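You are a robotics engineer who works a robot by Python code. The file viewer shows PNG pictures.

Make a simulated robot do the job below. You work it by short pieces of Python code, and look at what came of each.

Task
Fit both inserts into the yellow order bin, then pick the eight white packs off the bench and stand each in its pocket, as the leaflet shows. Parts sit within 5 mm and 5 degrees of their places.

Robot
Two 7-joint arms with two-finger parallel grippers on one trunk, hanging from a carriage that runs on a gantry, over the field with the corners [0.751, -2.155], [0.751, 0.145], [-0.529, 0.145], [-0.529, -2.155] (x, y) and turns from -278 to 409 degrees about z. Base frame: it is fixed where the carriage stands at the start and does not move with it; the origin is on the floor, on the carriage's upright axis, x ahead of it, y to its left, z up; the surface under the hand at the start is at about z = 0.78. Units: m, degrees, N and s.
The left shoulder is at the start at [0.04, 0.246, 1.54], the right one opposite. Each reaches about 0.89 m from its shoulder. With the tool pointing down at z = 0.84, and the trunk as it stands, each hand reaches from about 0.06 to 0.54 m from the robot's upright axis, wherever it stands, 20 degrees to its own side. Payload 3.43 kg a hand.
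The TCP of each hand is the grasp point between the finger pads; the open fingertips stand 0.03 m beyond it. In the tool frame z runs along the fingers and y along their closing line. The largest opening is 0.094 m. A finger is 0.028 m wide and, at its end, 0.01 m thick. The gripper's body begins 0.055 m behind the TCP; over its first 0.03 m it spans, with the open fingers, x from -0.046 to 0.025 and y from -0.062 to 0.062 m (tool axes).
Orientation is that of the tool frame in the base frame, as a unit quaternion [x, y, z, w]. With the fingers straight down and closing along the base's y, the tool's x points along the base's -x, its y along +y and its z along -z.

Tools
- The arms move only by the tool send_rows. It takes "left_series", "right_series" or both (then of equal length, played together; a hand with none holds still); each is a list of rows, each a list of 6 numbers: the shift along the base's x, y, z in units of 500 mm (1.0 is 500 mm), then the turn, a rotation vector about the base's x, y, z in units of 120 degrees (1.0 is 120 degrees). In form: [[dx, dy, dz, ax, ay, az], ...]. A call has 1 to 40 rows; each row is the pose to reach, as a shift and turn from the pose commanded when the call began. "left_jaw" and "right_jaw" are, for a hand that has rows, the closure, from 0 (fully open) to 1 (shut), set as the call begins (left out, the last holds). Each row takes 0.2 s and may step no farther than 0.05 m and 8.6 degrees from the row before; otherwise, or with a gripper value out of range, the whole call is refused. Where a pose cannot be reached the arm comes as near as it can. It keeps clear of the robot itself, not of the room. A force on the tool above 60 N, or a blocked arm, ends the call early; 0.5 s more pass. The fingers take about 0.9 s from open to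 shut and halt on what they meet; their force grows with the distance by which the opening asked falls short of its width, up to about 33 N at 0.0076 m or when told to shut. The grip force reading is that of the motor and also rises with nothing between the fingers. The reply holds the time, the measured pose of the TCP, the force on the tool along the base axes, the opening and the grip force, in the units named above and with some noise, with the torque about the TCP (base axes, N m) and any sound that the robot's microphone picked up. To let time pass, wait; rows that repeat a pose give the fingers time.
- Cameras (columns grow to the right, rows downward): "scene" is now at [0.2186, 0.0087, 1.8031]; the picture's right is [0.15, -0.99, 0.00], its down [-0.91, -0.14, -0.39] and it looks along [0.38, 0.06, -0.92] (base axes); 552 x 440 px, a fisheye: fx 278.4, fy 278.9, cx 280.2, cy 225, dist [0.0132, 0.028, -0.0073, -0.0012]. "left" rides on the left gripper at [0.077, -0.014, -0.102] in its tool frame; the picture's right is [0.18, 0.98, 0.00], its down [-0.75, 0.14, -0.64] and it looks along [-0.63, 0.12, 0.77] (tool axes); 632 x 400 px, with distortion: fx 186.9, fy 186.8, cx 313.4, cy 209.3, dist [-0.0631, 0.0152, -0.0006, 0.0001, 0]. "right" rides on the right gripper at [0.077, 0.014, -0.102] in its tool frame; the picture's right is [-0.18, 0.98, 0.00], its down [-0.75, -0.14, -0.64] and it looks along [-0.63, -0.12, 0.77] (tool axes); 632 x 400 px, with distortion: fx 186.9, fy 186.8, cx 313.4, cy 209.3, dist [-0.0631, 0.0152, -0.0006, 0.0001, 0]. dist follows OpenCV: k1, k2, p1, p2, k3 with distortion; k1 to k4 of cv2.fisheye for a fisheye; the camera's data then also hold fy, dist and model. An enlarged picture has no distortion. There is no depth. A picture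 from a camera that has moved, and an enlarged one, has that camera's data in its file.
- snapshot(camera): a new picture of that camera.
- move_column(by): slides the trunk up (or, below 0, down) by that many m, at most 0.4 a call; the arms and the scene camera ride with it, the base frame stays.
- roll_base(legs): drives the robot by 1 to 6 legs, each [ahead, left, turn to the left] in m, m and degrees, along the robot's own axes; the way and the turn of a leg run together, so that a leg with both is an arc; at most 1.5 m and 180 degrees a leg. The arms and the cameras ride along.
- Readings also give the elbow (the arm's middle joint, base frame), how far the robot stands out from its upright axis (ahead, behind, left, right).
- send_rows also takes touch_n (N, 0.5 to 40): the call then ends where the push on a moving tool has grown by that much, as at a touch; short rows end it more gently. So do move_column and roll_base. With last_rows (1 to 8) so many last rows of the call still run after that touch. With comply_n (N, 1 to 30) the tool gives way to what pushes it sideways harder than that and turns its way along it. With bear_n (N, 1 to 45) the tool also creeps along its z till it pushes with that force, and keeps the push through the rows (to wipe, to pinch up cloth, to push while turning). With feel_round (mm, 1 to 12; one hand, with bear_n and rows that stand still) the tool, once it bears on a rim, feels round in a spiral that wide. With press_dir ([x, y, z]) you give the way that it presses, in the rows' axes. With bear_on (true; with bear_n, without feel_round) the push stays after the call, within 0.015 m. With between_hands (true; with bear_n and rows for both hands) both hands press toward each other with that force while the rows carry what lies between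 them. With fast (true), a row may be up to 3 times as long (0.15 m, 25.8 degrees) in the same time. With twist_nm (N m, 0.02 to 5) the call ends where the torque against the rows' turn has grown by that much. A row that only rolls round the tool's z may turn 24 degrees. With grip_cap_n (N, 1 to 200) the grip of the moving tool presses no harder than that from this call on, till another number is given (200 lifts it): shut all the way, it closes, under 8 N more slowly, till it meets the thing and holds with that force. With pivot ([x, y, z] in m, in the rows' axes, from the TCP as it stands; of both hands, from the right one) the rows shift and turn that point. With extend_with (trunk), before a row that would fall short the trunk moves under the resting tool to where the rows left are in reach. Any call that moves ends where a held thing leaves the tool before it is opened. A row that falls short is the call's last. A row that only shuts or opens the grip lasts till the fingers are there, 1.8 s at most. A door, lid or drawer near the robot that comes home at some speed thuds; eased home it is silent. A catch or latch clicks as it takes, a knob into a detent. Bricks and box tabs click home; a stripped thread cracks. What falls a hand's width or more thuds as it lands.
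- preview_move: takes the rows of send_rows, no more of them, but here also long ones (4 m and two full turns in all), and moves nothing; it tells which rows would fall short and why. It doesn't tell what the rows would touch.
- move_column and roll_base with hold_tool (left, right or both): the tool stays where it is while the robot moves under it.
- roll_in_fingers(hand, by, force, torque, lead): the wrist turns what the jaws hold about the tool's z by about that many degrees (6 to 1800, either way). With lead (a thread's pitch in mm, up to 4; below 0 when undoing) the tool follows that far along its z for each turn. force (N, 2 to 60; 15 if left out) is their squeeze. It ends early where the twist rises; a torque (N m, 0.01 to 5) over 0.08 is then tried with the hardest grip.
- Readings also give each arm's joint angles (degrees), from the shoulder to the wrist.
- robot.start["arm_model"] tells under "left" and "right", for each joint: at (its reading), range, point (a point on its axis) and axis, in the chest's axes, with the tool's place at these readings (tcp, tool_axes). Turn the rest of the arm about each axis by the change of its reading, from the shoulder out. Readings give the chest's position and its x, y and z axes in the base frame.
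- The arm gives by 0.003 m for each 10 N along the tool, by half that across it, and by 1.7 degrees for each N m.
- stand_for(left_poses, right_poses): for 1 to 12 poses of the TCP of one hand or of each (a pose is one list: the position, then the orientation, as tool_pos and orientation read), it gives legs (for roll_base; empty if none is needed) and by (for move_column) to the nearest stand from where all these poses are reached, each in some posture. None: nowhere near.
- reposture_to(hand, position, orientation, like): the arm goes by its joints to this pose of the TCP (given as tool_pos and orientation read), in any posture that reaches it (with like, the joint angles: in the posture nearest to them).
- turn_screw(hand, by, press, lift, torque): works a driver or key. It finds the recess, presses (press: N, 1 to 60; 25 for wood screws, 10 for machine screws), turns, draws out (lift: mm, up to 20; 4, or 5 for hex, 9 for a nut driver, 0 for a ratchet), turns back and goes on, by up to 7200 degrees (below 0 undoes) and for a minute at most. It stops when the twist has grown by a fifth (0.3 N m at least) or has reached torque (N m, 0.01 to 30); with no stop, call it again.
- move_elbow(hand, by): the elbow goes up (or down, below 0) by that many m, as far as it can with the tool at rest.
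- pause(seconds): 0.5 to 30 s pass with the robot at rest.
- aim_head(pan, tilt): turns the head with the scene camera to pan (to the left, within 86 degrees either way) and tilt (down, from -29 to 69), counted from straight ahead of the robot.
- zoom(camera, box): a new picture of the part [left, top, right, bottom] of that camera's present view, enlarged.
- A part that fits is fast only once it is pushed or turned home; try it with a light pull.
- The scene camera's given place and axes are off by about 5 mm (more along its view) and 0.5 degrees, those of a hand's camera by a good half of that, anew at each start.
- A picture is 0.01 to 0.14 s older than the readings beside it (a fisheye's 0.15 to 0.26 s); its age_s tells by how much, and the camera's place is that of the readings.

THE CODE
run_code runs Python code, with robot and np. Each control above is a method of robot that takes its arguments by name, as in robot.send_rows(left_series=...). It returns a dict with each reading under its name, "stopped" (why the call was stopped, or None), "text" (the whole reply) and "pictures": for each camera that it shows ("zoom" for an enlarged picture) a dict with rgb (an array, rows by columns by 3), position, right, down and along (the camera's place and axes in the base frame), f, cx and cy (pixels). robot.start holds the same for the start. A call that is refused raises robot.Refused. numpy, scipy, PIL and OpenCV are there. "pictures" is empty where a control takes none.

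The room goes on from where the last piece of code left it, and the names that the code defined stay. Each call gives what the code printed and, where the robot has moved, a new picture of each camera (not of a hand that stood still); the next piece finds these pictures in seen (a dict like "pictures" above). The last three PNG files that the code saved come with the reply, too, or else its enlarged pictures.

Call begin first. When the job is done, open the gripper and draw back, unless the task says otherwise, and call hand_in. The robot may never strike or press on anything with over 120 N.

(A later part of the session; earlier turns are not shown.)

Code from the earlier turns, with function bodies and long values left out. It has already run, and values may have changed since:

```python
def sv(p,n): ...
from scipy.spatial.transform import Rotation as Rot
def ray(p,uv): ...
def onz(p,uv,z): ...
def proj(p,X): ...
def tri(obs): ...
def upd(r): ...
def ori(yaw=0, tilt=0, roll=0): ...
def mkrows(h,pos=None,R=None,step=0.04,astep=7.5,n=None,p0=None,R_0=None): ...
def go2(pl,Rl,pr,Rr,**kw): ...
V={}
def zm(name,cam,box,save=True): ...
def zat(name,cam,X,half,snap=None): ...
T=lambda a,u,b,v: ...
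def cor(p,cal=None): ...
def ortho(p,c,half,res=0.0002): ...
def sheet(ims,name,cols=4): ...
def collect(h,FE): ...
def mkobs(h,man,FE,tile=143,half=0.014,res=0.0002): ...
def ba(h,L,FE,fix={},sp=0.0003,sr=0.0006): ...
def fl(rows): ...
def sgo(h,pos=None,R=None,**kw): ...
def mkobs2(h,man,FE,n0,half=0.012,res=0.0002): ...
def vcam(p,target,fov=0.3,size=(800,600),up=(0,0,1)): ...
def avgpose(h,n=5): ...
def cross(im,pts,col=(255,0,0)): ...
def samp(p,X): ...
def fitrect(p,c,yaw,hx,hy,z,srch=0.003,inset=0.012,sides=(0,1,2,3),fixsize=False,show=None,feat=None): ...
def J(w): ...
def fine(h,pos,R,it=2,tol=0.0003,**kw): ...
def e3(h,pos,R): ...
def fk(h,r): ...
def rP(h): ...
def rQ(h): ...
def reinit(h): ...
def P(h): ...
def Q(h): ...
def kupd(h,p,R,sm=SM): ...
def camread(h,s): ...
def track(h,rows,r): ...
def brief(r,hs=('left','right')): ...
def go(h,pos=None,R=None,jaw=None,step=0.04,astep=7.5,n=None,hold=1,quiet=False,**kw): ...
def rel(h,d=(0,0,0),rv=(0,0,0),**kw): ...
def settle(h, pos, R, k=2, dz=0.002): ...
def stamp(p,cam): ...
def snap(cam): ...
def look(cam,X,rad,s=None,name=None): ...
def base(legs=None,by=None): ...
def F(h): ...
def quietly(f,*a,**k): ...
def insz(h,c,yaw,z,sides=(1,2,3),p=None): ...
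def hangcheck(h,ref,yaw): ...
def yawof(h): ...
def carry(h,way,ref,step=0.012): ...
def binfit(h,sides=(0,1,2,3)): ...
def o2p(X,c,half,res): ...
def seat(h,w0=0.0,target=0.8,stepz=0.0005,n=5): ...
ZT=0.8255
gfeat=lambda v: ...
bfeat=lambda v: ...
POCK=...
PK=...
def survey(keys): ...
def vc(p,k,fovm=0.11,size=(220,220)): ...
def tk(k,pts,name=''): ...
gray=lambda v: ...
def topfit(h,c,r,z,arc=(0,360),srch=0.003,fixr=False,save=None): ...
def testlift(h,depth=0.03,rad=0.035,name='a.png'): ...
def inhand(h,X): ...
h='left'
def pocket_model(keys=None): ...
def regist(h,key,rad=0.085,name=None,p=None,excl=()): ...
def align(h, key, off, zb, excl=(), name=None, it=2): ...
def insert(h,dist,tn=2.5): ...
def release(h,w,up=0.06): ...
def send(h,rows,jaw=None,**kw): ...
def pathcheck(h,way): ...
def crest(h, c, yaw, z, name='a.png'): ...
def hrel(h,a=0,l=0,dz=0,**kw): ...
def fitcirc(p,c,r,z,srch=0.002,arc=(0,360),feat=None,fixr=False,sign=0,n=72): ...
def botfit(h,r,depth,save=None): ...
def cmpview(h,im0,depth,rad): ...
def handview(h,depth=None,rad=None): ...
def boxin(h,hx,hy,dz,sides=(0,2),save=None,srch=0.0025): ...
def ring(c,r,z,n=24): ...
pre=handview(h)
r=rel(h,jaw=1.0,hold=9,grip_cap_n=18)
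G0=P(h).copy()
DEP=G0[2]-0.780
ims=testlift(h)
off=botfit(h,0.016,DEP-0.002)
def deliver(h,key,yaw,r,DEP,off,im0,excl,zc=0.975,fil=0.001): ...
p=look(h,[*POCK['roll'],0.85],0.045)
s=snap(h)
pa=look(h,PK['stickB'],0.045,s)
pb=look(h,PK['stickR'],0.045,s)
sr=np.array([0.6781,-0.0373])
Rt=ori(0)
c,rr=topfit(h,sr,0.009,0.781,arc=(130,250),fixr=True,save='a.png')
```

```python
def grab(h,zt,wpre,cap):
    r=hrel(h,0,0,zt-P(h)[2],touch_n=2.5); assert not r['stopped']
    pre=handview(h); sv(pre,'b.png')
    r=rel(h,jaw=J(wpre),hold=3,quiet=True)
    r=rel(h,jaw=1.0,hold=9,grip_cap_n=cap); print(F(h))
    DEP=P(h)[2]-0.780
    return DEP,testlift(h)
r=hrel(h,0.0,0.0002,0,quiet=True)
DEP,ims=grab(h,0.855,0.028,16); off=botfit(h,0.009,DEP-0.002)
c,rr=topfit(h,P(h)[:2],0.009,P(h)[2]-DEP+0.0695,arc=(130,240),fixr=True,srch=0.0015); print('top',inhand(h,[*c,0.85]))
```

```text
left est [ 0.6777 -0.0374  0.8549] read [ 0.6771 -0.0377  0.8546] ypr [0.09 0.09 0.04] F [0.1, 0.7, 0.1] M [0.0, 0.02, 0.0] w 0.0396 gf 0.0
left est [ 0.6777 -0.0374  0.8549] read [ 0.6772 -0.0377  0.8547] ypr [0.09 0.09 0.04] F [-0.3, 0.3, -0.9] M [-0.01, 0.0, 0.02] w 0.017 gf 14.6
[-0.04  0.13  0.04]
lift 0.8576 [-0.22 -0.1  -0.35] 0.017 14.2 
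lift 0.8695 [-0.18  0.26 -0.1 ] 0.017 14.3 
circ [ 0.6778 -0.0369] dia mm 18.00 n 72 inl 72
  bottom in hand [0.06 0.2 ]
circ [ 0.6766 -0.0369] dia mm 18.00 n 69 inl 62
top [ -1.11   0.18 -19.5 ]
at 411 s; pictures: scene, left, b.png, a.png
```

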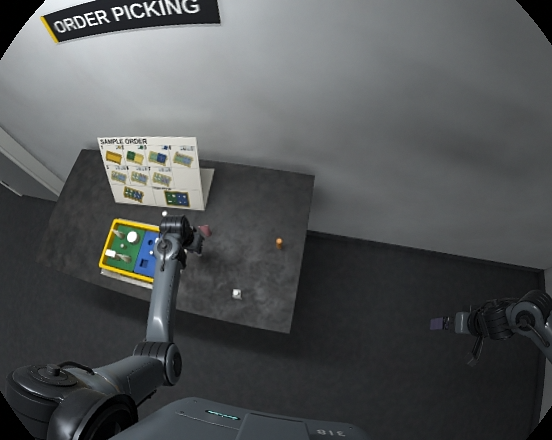

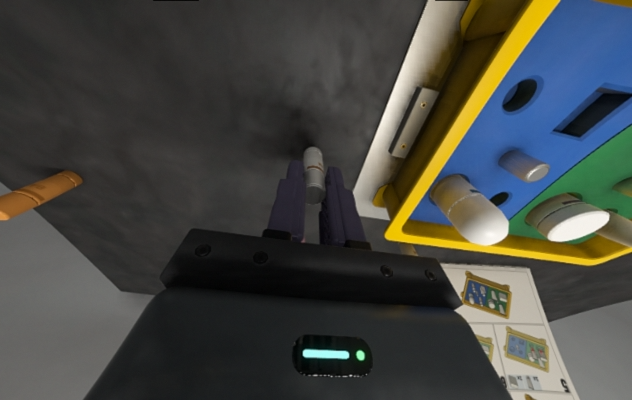

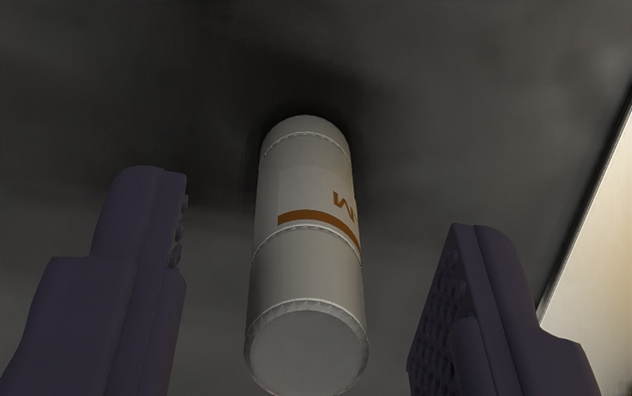

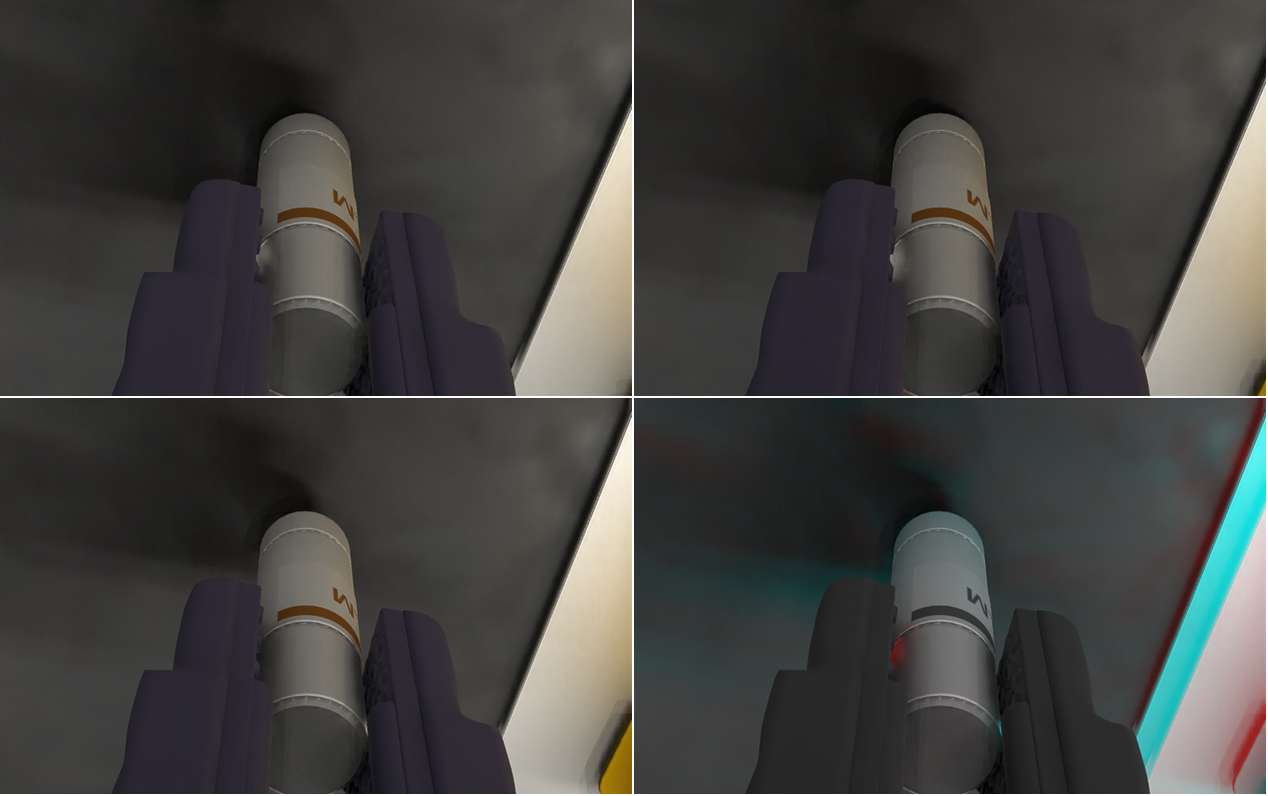

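```python
pathcheck(h,[([*sr,0.988],0),([*POCK['s1'],0.988],0),([*POCK['s1'],0.875],0)])
deliver(h,'s1',0,0.009,DEP,off-[0.0003,0],ims[-1],['jar','t1','t2','soap','roll'],fil=0.002,zc=0.988)
```

```text
path: every row is in reach
circ [0.6727 0.1585] dia mm 18.00 n 72 inl 72
  bottom in hand [0.31 0.18]
left est [0.673  0.1577 0.9206] read [0.6731 0.1578 0.9211] ypr [ 0.06 -0.06 -0.  ] F [-0.3, 0.5, -0.2] M [0.01, -0.02, -0.01] w 0.017 gf 14.4
regist d mm [-0.33  1.28 -0.74] score 0.84 n 428
  correct mm [-0.39  1.04] dz -15.9
regist d mm [ 1.02  2.02 -0.56] score 0.86 n 408
  correct mm [1.3  1.16] dz -0.0
went down mm 23.5 TCP z 0.8815 stopped [0.2, 0.0, 0.2]
  F [0.44 0.64 0.16] M [0.01, 0.01, -0.02] w 0.017
bottom z 0.8071533567761612
at 427 s; pictures: scene, left, c.png, a.png
```

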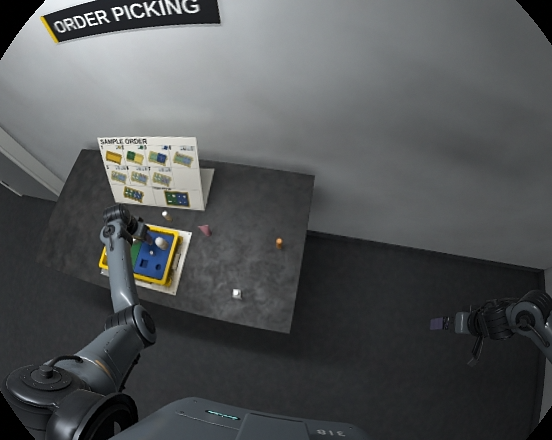

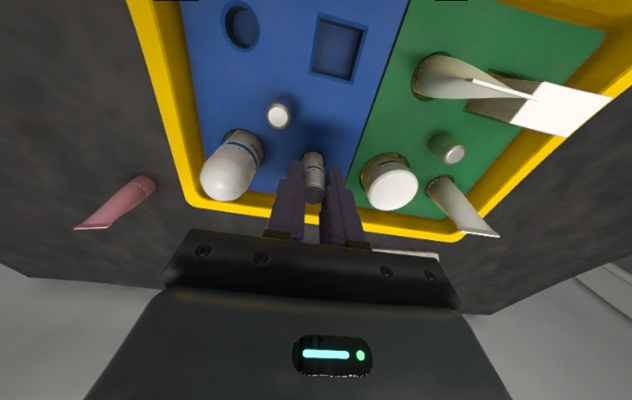

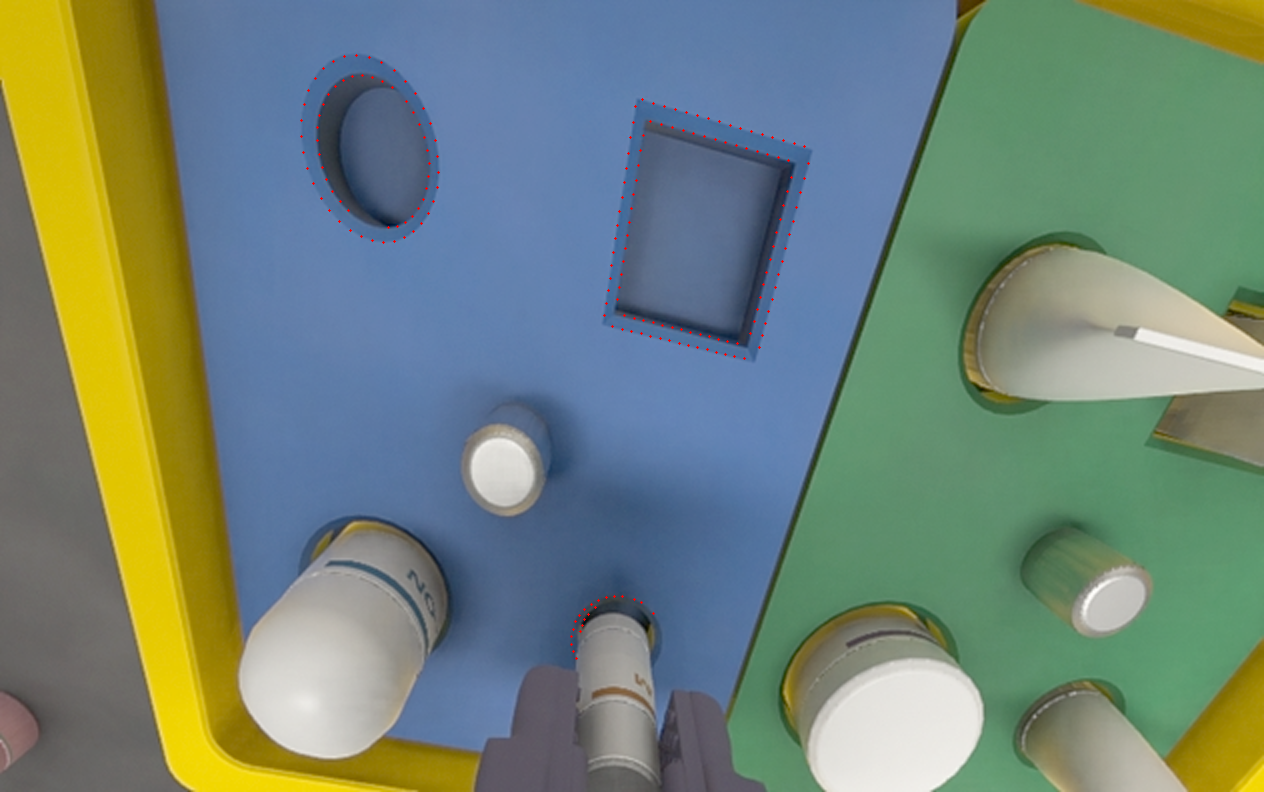

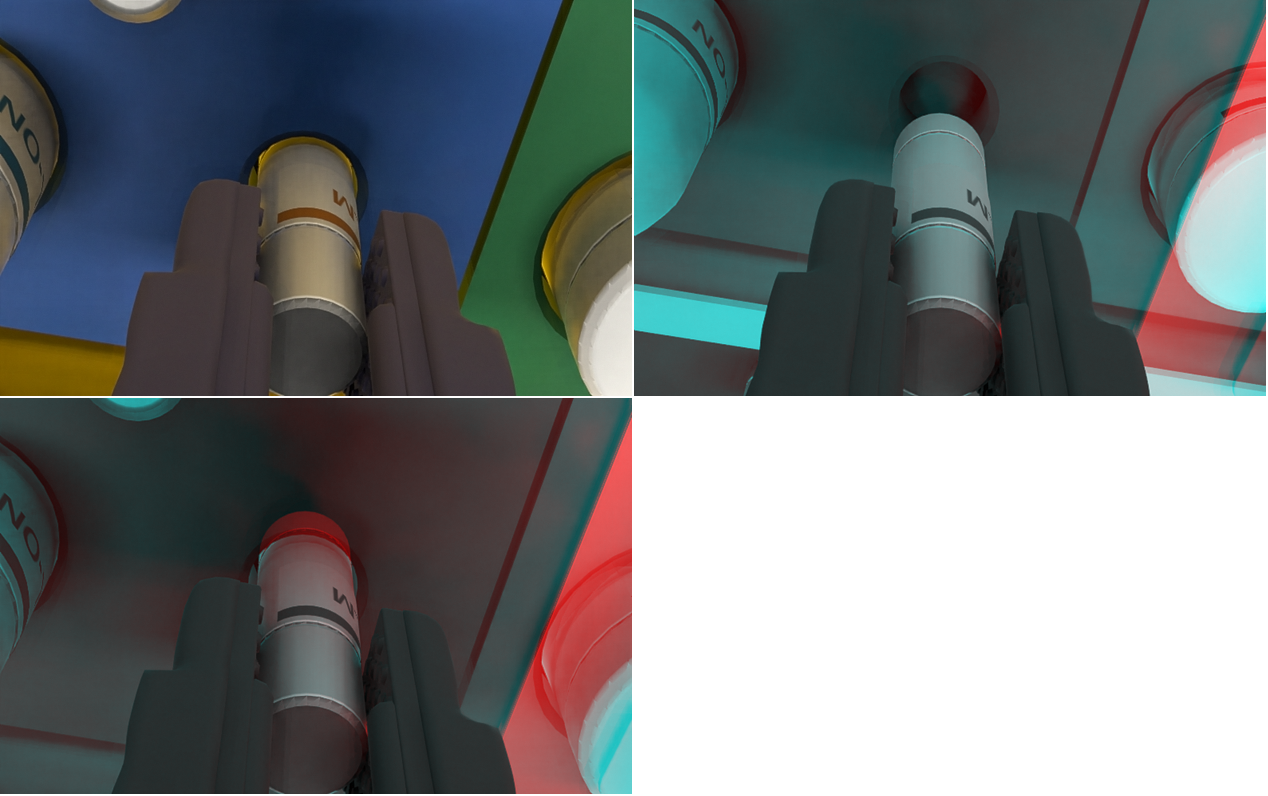

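```python
release(h,0.029,0.06)
look(h,[*POCK['s1'],0.85],0.04,name='b')
go(h,[*P(h)[:2],0.985],None,quiet=True); go(h,[0.62,-0.1,0.985],ori(0),quiet=True,jaw=J(0.04),grip_cap_n=200)
s=snap('scene')
for n,a,b in [('TL',(86,112),(97.5,137)),('TR',(520,153),(197,138)),('BR',(489,390),(203.5,210))]:
    print(n,tri([(V['s1_leaf'],a),(s,b)]))
print(onz(V['s1_leaf'],[(134,354),(489,390)],0.782))
look('scene',[0.88,0.2,0.9],0.25,s,name='a')
```

```text
seat F [0.48 0.46 0.24]
  open 0.0292 [ 0.07 -0.09  0.04]
TL (array([0.9779, 0.424 , 1.0495]), [0.0021827223167321243, 0.0021827223167319265])
TR (array([1.0077, 0.0049, 1.0429]), [0.0003985671612650834, 0.0003985671612649035])
BR (array([ 0.8508, -0.0059,  0.8034]), [0.0013434791900973964, 0.0013434791900970322])
[[ 0.8274  0.4162  0.782 ]
 [ 0.8569 -0.0061  0.782 ]]
at 435 s; pictures: scene, left, b.png, a.png
```

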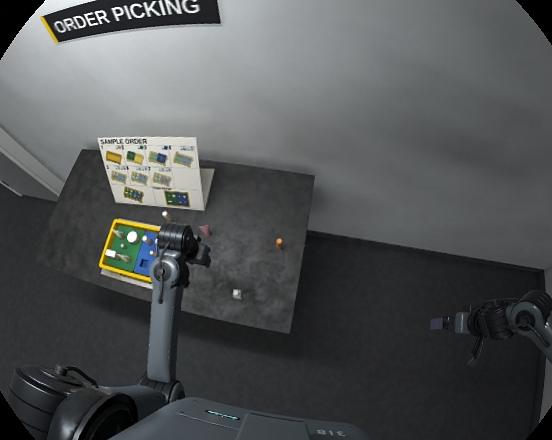

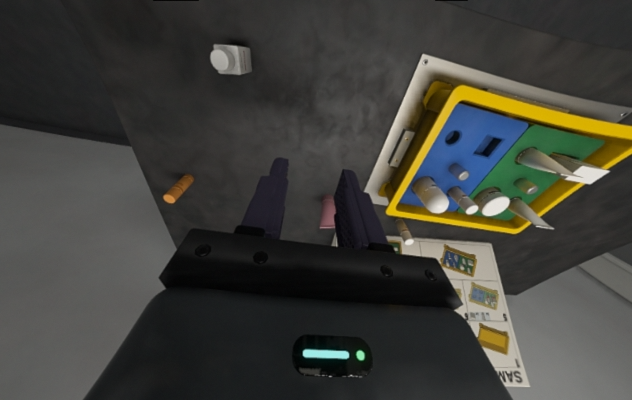

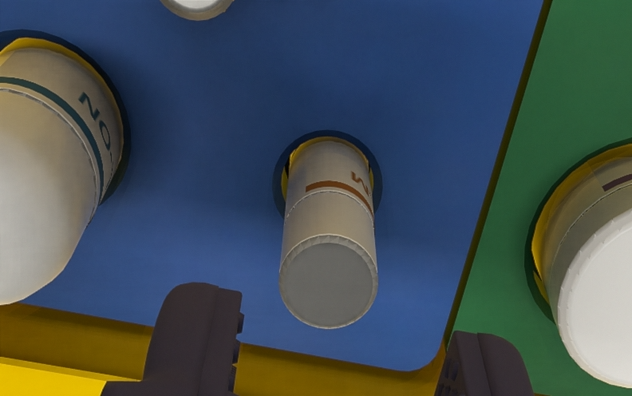

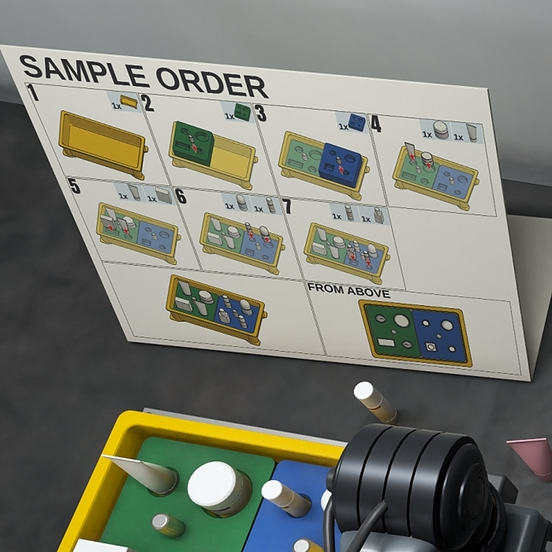

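```python
base(legs=[[0.04,0.12,0]])
sb=np.array([0.787,0.125]); Rt=ori(0)
pathcheck(h,[([*sb,0.985],0),([*sb,0.855],0),([*sb,0.99],0),([*POCK['s2'],0.99],0),([*POCK['s2'],0.875],0)])
go(h,[*sb,0.985],Rt,quiet=True); go(h,[*sb,0.905],Rt,step=0.02,quiet=True); settle(h,[*sb,0.905],Rt,k=2)
c,rr=topfit(h,sb,0.009,0.8495,save='c.png',srch=0.004); print('top',inhand(h,[*c,0.85]))
look(h,[*sb,0.82],0.04,name='a')
```

```text
base [0.2997, -0.2604, -0.2] chest z 1.4881 stopped None [0.6601 0.0182 0.9847] [ 0.5724 -0.7095  1.0711]
path: every row is in reach
left est [0.7873 0.1251 0.9051] read [0.7884 0.1253 0.9056] ypr [ 0.02  0.   -0.02] F [-0.2, 0.1, -1.2] M [-0.02, 0.02, 0.01] w 0.04 gf 0.0
circ [0.787  0.1257] dia mm 18.09 n 71 inl 68
top [ -0.26   0.59 -55.12]
at 442 s; pictures: scene, right, left, c.png, a.png
```

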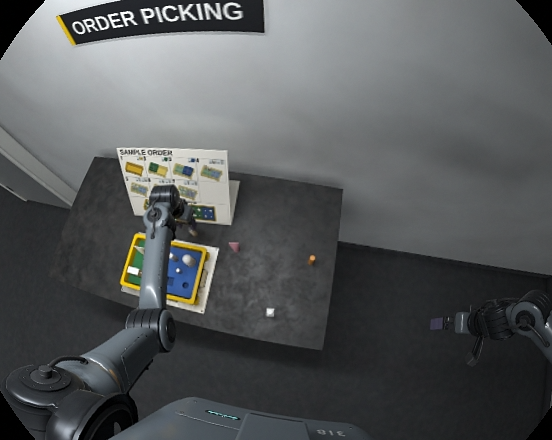

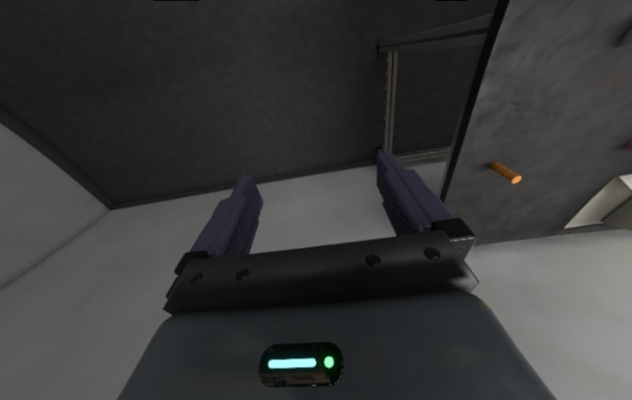

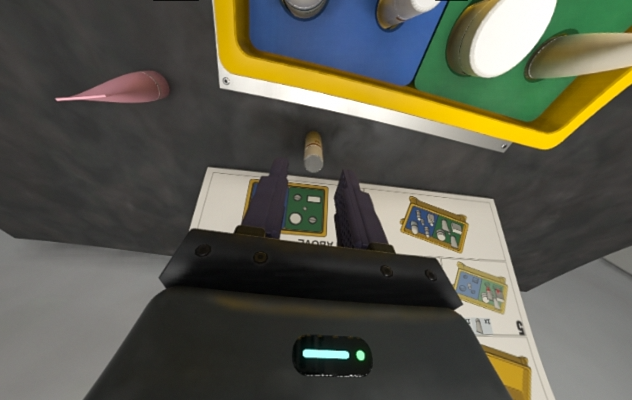

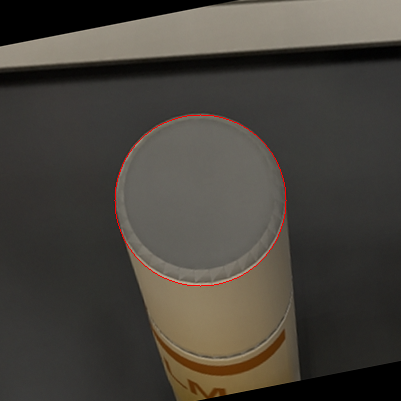

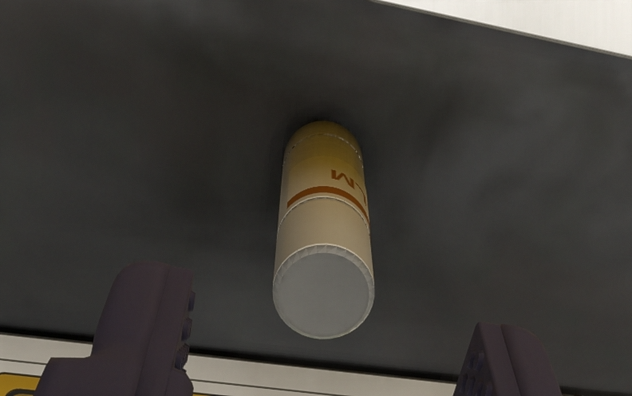

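```python
r=hrel(h,0.0,0.0004,0,quiet=True)
DEP,ims=grab(h,0.856,0.028,16); off=botfit(h,0.009,DEP-0.002)
c,rr=topfit(h,P(h)[:2],0.009,P(h)[2]-DEP+0.0695,arc=(130,240),fixr=True,srch=0.0015); print('top',inhand(h,[*c,0.85]))
```

```text
left est [0.7871 0.1251 0.8562] read [0.7865 0.124  0.8568] ypr [ 0.05  0.   -0.05] F [-1.0, 0.6, 0.3] M [0.01, -0.01, -0.03] w 0.04 gf 0.0
left est [0.7871 0.1251 0.8562] read [0.7865 0.124  0.8568] ypr [ 0.05  0.   -0.05] F [-0.2, 0.2, -0.1] M [0.01, 0.03, 0.0] w 0.0167 gf 15.8
[-0.05  0.06 -0.13]
lift 0.8593 [ 0.26 -0.49  0.19] 0.0167 15.9 
lift 0.8711 [-0.24  0.18 -0.12] 0.0167 15.7 
circ [0.7885 0.1254] dia mm 18.00 n 72 inl 72
  bottom in hand [1.39 0.39]
circ [0.7872 0.125 ] dia mm 18.00 n 65 inl 54
top [  0.16  -0.1  -21.07]
at 451 s; pictures: scene, left, b.png, a.png
```

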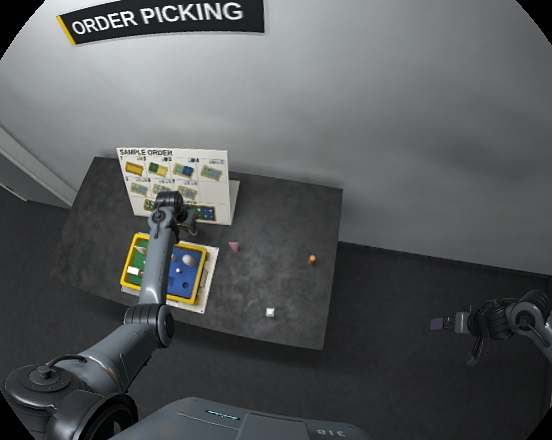

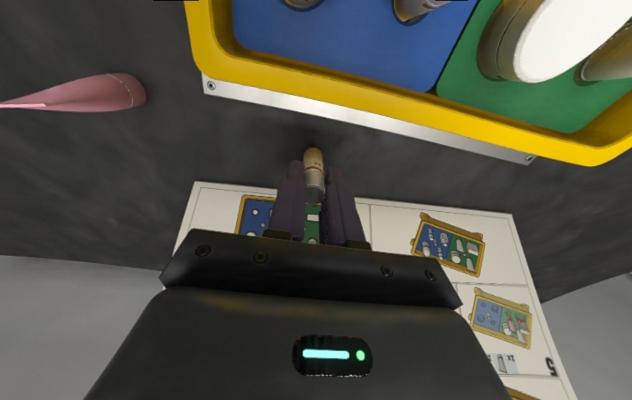

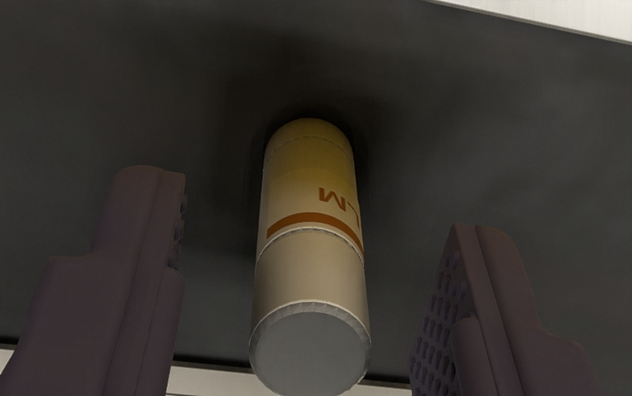

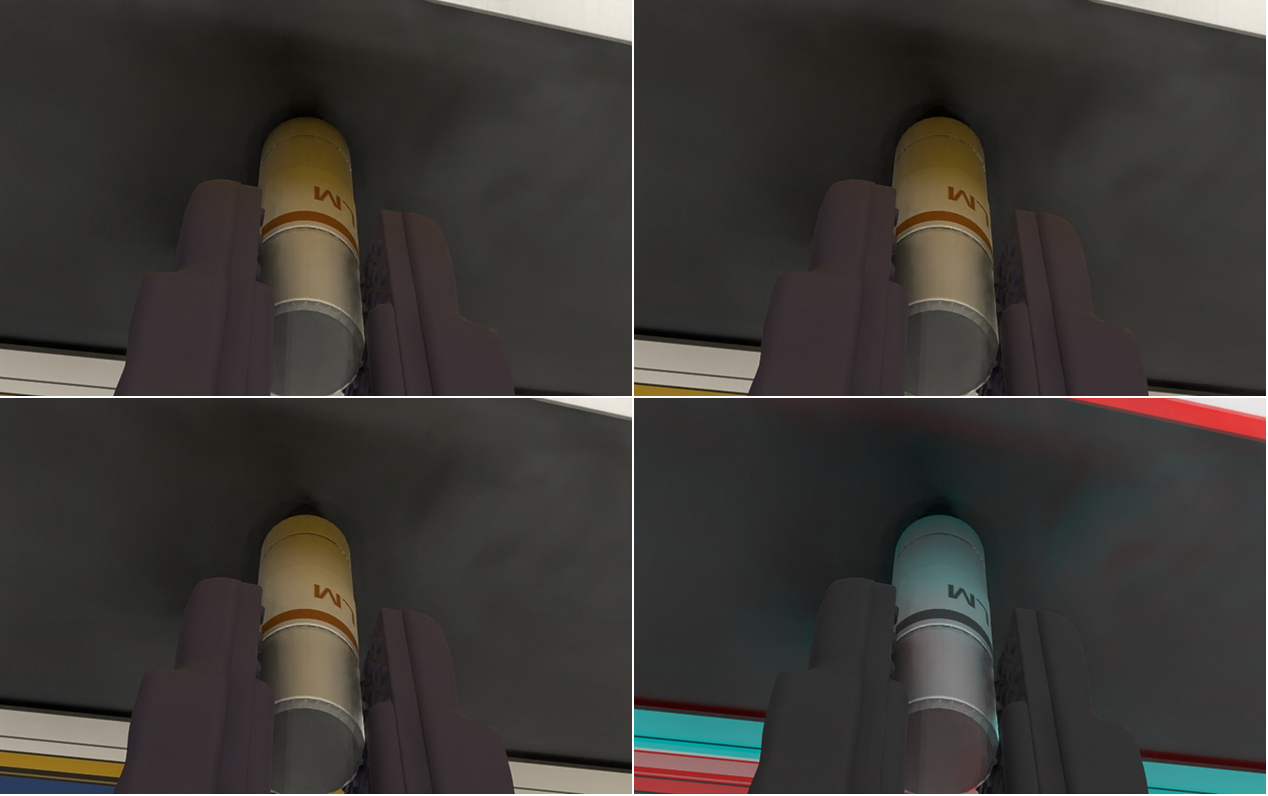

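```python
pathcheck(h,[([*sb,0.992],0),([*POCK['s2'],0.992],-90),([*POCK['s2'],0.875],-90)])
deliver(h,'s2',-90,0.009,DEP,off-[0.0005,0],ims[-1],['jar','t1','t2','soap','roll','s1'],fil=0.002,zc=0.992)
```

```text
path: every row is in reach
circ [0.5912 0.0952] dia mm 18.00 n 72 inl 72
  bottom in hand [1.44 0.76]
left est [0.591  0.0954 0.9217] read [0.5909 0.0945 0.9216] ypr [-90.05  -0.02  -0.02] F [-0.4, 0.2, -0.1] M [0.01, -0.01, 0.02] w 0.0167 gf 15.4
regist d mm [0.66 1.75 0.4 ] score 0.83 n 316
  correct mm [0.11 3.22] dz -14.6
regist d mm [-0.07  0.38  0.84] score 0.85 n 275
  correct mm [-1.02 -1.63] dz 0.6
went down mm 23.6 TCP z 0.8836 stopped [-0.1, -0.9, 0.5]
  F [-0.03 -0.32 -0.11] M [0.0, -0.01, -0.02] w 0.0167
bottom z 0.8065657824492894
at 470 s; pictures: scene, left, c.png, a.png
```

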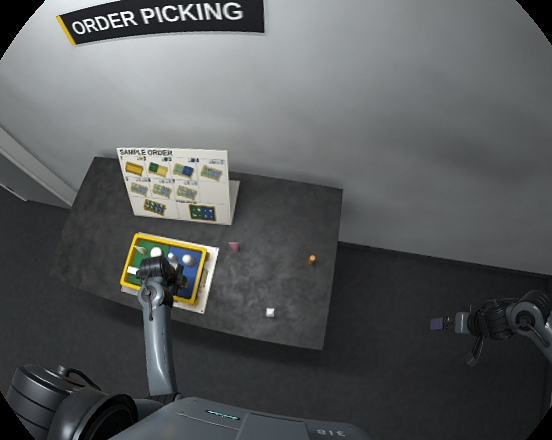

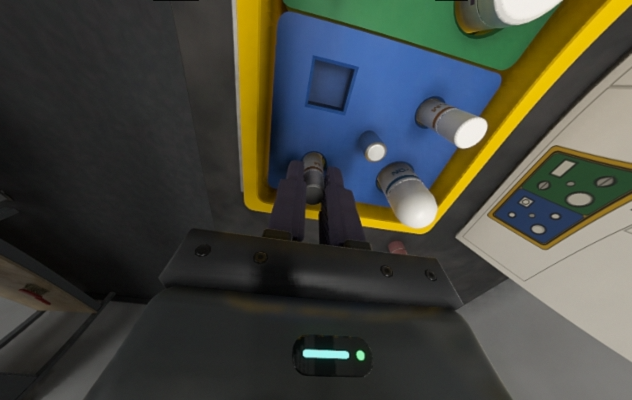

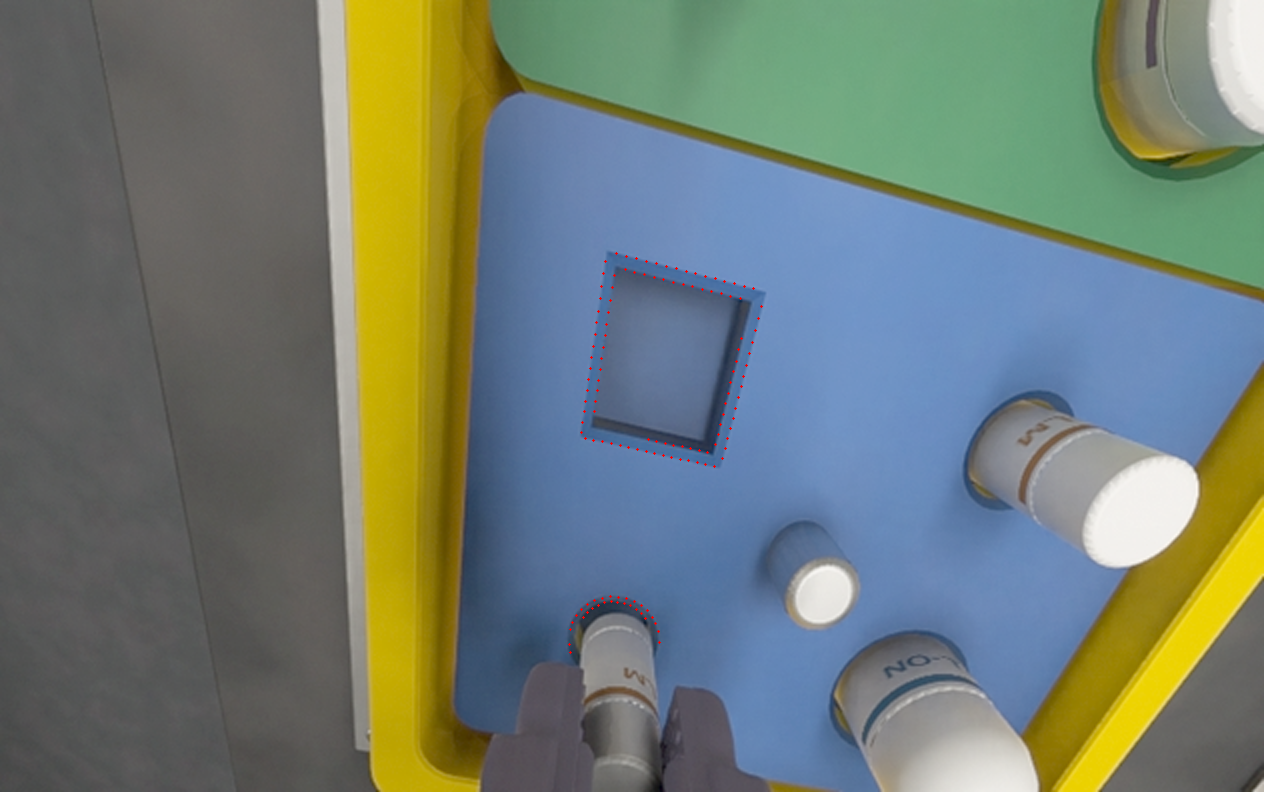

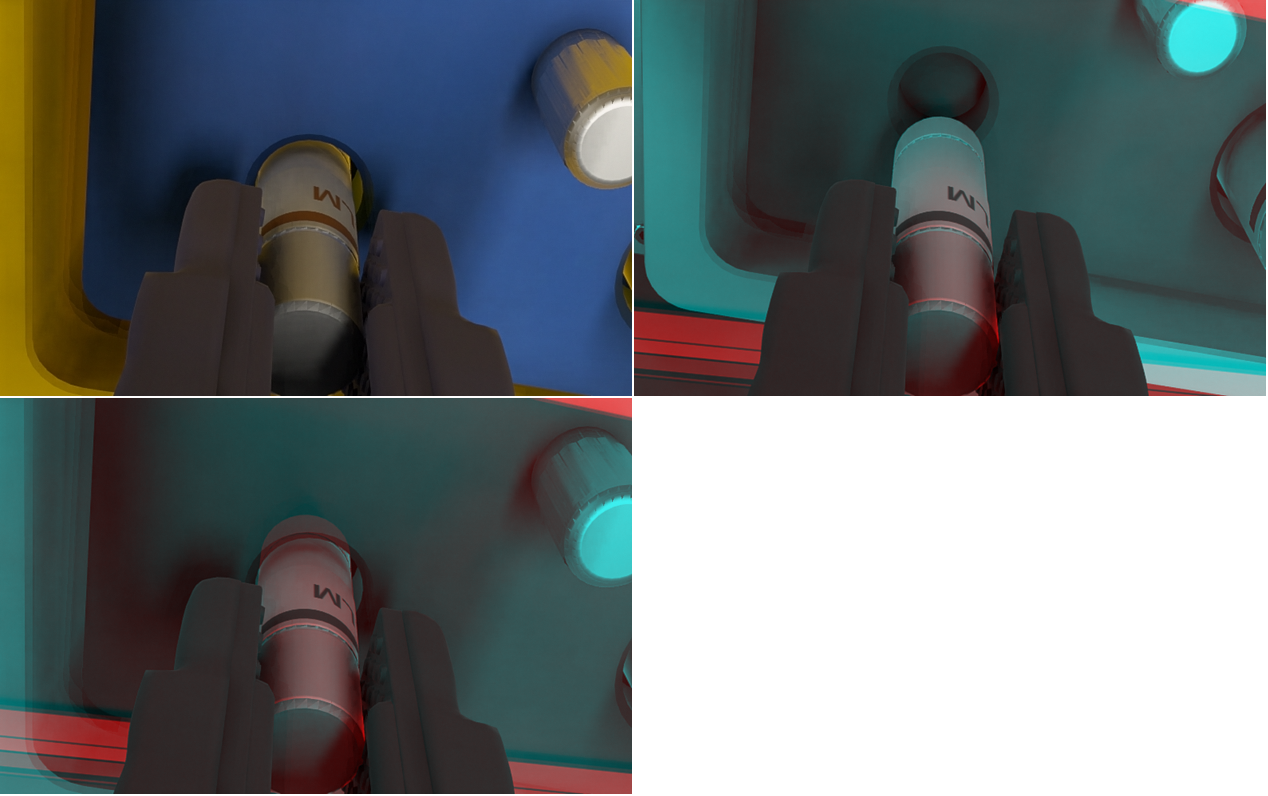

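```python
release(h,0.029,0.06)
look(h,[*POCK['s2'],0.85],0.04,name='b')
go(h,[*P(h)[:2],0.985],None,quiet=True); go(h,[0.62,0.0,0.985],ori(0),quiet=True,jaw=J(0.048),grip_cap_n=200)
base(legs=[[-0.08,-0.08,0]])
bq=np.array([0.5614,-0.2072]); Rt=ori(10)
pathcheck(h,[([*bq,0.985],10),([*bq,0.845],10),([*bq,0.99],10),([*POCK['sq'],0.99],0),([*POCK['sq'],0.87],0)])
go(h,[*bq,0.985],Rt,quiet=True); go(h,[*bq,0.908],Rt,step=0.02,quiet=True); settle(h,[*bq,0.908],Rt,k=2)
c,rr=topfit(h,bq,0.0095,0.8555,srch=0.002,arc=(-60,70)); print('cap',inhand(h,[*c,0.85]))
p=look(h,[*bq,0.82],0.04)
sheet([cross(ortho(cor(p),[*bq,z],0.028,0.00014),[(200,200)]) for z in (0.835,0.781)]+[p['rgb']],'a.png',3)
```

```text
seat F [-0.39  0.23 -0.17]
  open 0.0288 [ 0.06 -0.05 -0.02]
base [0.2207, -0.3407, 0.2] chest z 1.488 stopped None [ 0.5399 -0.081   0.9861] [ 0.4933 -0.7893  1.0694]
path: every row is in reach
left est [ 0.5612 -0.2071  0.908 ] read [ 0.5602 -0.2066  0.908 ] ypr [10.    0.   -0.02] F [0.0, -0.3, 0.4] M [-0.02, 0.0, 0.0] w 0.0477 gf 0.0
circ [ 0.5614 -0.2081] dia mm 17.63 n 72 inl 72
cap [  0.09  -1.01 -58.  ]
at 485 s; pictures: scene, right, left, b.png, a.png
```

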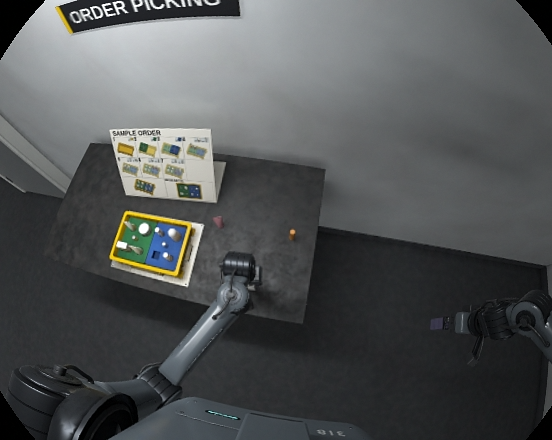

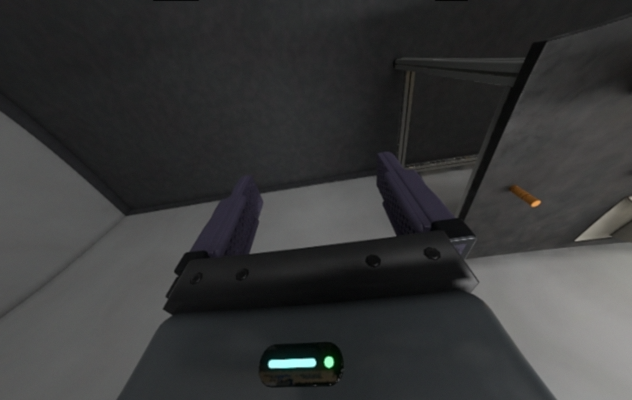

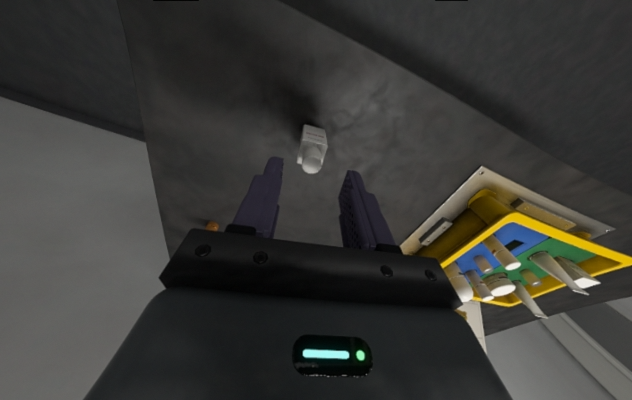

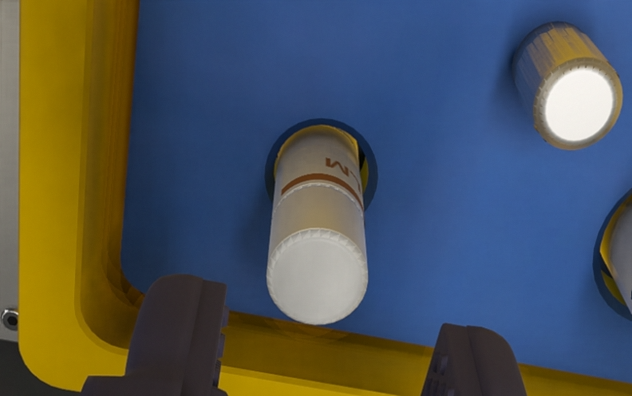

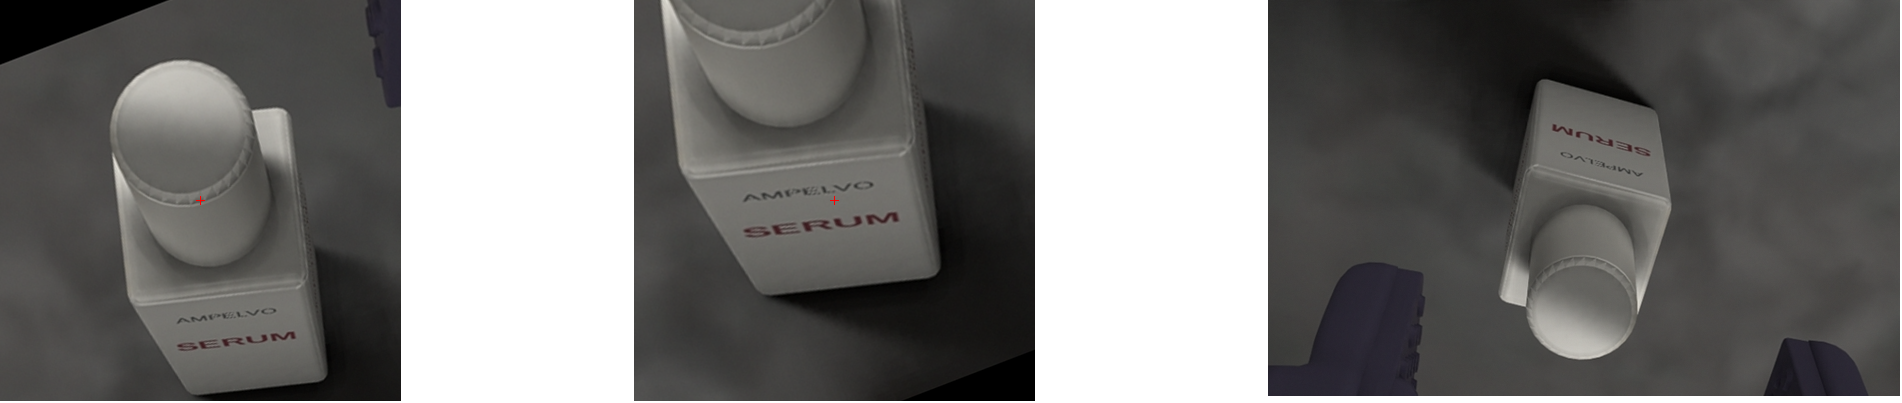

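```python
go(h,[0.5613,-0.2081,P(h)[2]],ori(6.0),quiet=True)
DEP,ims=grab(h,0.8475,0.036,18)
sheet([boxin(h,0.013,0.013,DEP-0.001,sides=(2,),save=1),boxin(h,0.013,0.013,DEP-0.054,sides=(2,),save=1)],'c.png',2)
```

```text
left est [ 0.5618 -0.2079  0.8474] read [ 0.5635 -0.2073  0.8471] ypr [6.08 0.   0.  ] F [-0.5, 0.3, 0.2] M [-0.01, 0.03, -0.01] w 0.0477 gf 0.0
left est [ 0.5618 -0.2079  0.8474] read [ 0.5635 -0.2074  0.8471] ypr [6.08 0.   0.  ] F [0.5, 0.0, 0.8] M [-0.01, 0.02, 0.0] w 0.0252 gf 15.5
[-0.05 -0.02 -0.05]
lift 0.8504 [-0.27  0.16 -0.43] 0.0252 15.6 
lift 0.8623 [-0.15  0.18  0.23] 0.0252 15.6 
rect c [ 0.5602 -0.2045] yaw 5.84 size mm [26. 26.] n 25 inl 25
  in hand [ -1.27   3.28 -66.4 ] dyaw -0.26
rect c [ 0.5601 -0.2055] yaw 6.87 size mm [26. 26.] n 24 inl 18
  in hand [ -1.52   2.33 -13.4 ] dyaw 0.77
at 496 s; pictures: scene, left, b.png, a.png, c.png
```

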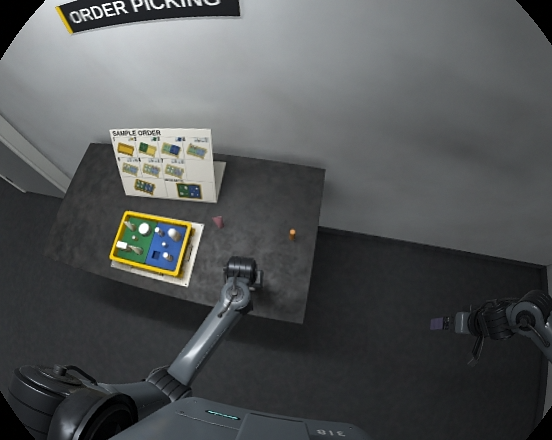

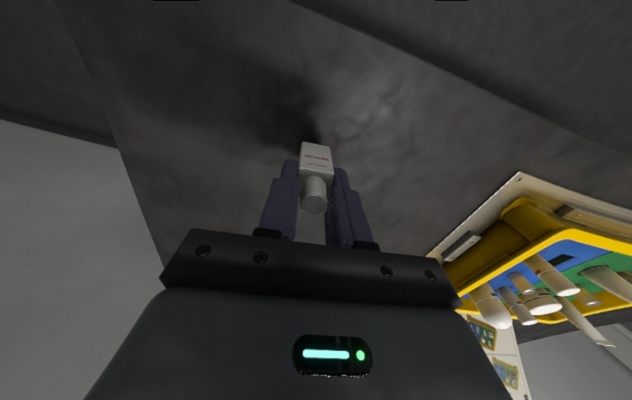

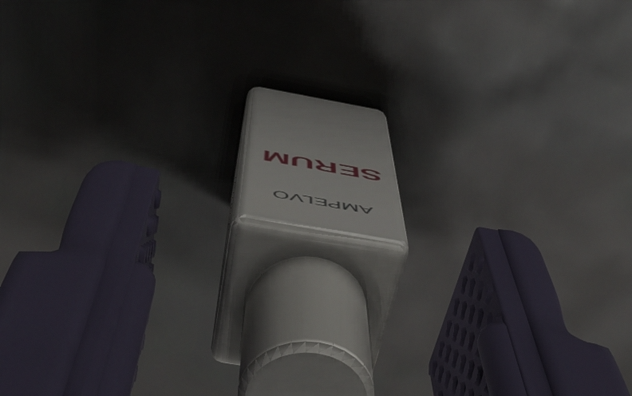

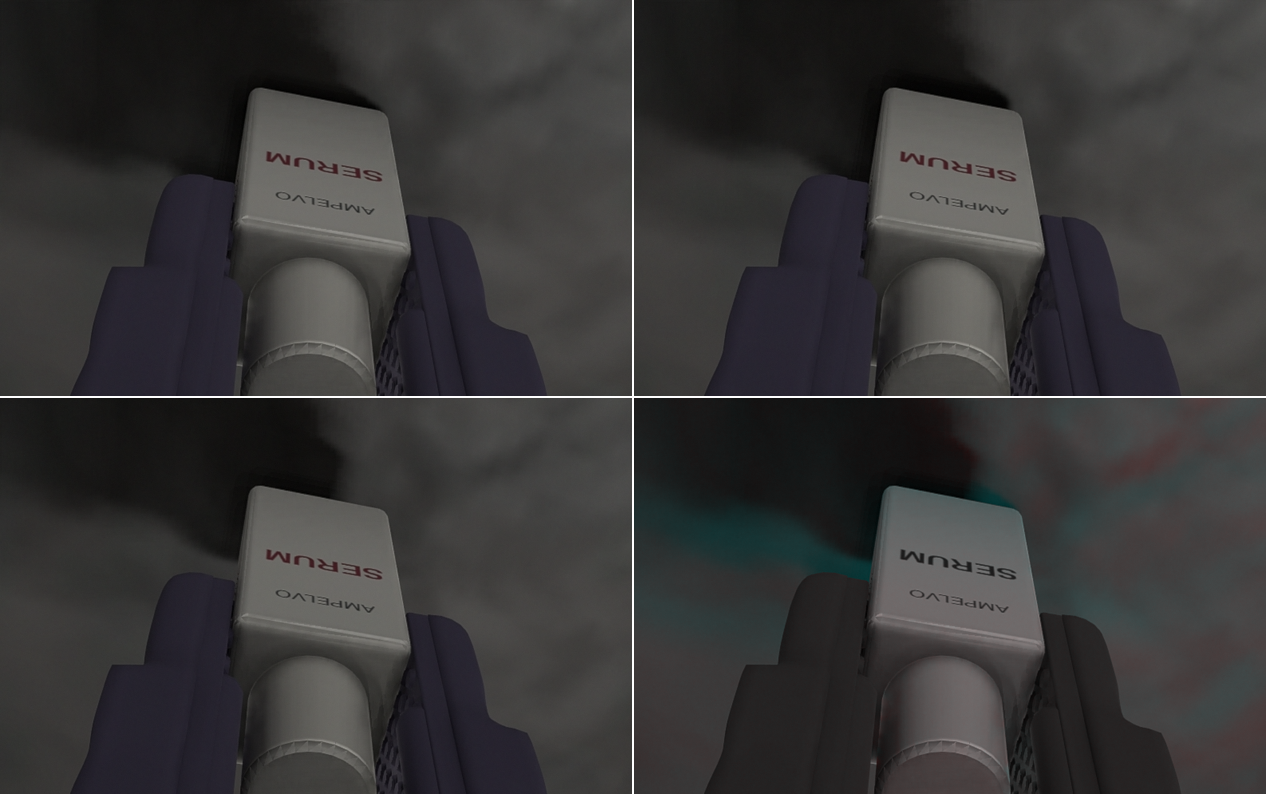

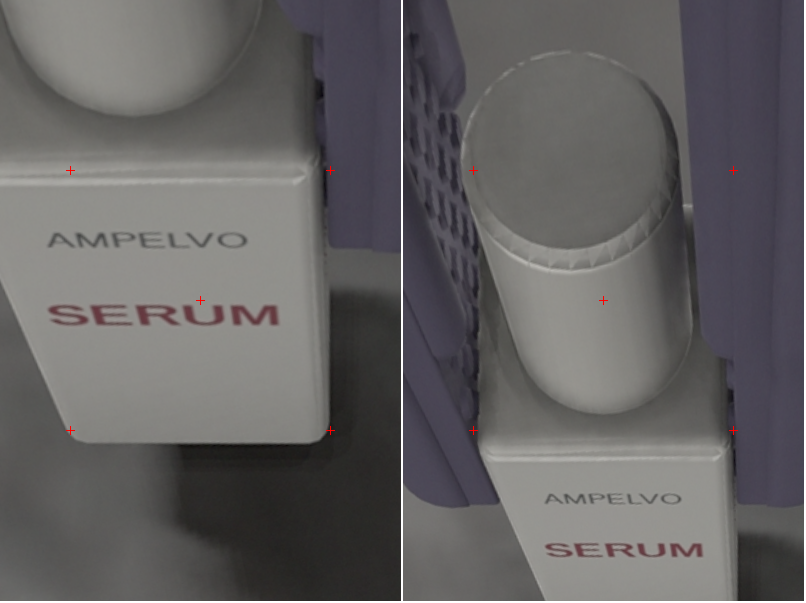

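```python
im0=ims[-1]; Rp=ori(0); c=np.array(POCK['sq'])+[0.0013,0.0005]
go(h,[*P(h)[:2],0.99],None,step=0.015,quiet=True); go(h,[*c,0.99],Rp,step=0.018,astep=4,quiet=True); c1=cmpview(h,im0,0,0)
go(h,[*c,ZT+DEP+0.02],Rp,step=0.012,quiet=True); settle(h,[*c,ZT+DEP+0.02],Rp,k=1)
go(h,[*c,ZT+DEP+0.007],Rp,step=0.005,hold=2,quiet=True)
def hv(h,z,marks):
    p=look(h,[*P(h)[:2],z],0.032); q=cor(p); Rz=Rot.from_euler('z',yawof(h),degrees=True); a=np.arange(0.015,-0.03001,-0.0001); b=np.arange(0.025,-0.02501,-0.0001); A,B=np.meshgrid(a,b,indexing='ij')
    X=np.r_[P(h)[:2],z]+Rz.apply(np.c_[A.ravel(),B.ravel(),np.zeros(A.size)]); im=np.nan_to_num(samp(q,X.reshape(*A.shape,3))); im=(255*(im/255)**0.55).astype(np.uint8)
    return cross(im,[(250-l*1e4,150-a*1e4) for a,l in marks])
mk=[(-0.0013-0.01625,0.01625),(-0.0013-0.01625,-0.01625)]
sheet([hv(h,ZT,mk),c1],'a.png',2); print(P(h))
```

```text
left est [0.5923 0.1587 0.913 ] read [0.5923 0.1597 0.9134] ypr [-0.06  0.    0.03] F [-0.5, -0.3, 0.4] M [-0.03, -0.01, -0.01] w 0.0252 gf 15.3
[0.5925 0.1583 0.8999]
at 507 s; pictures: scene, left, a.png
```

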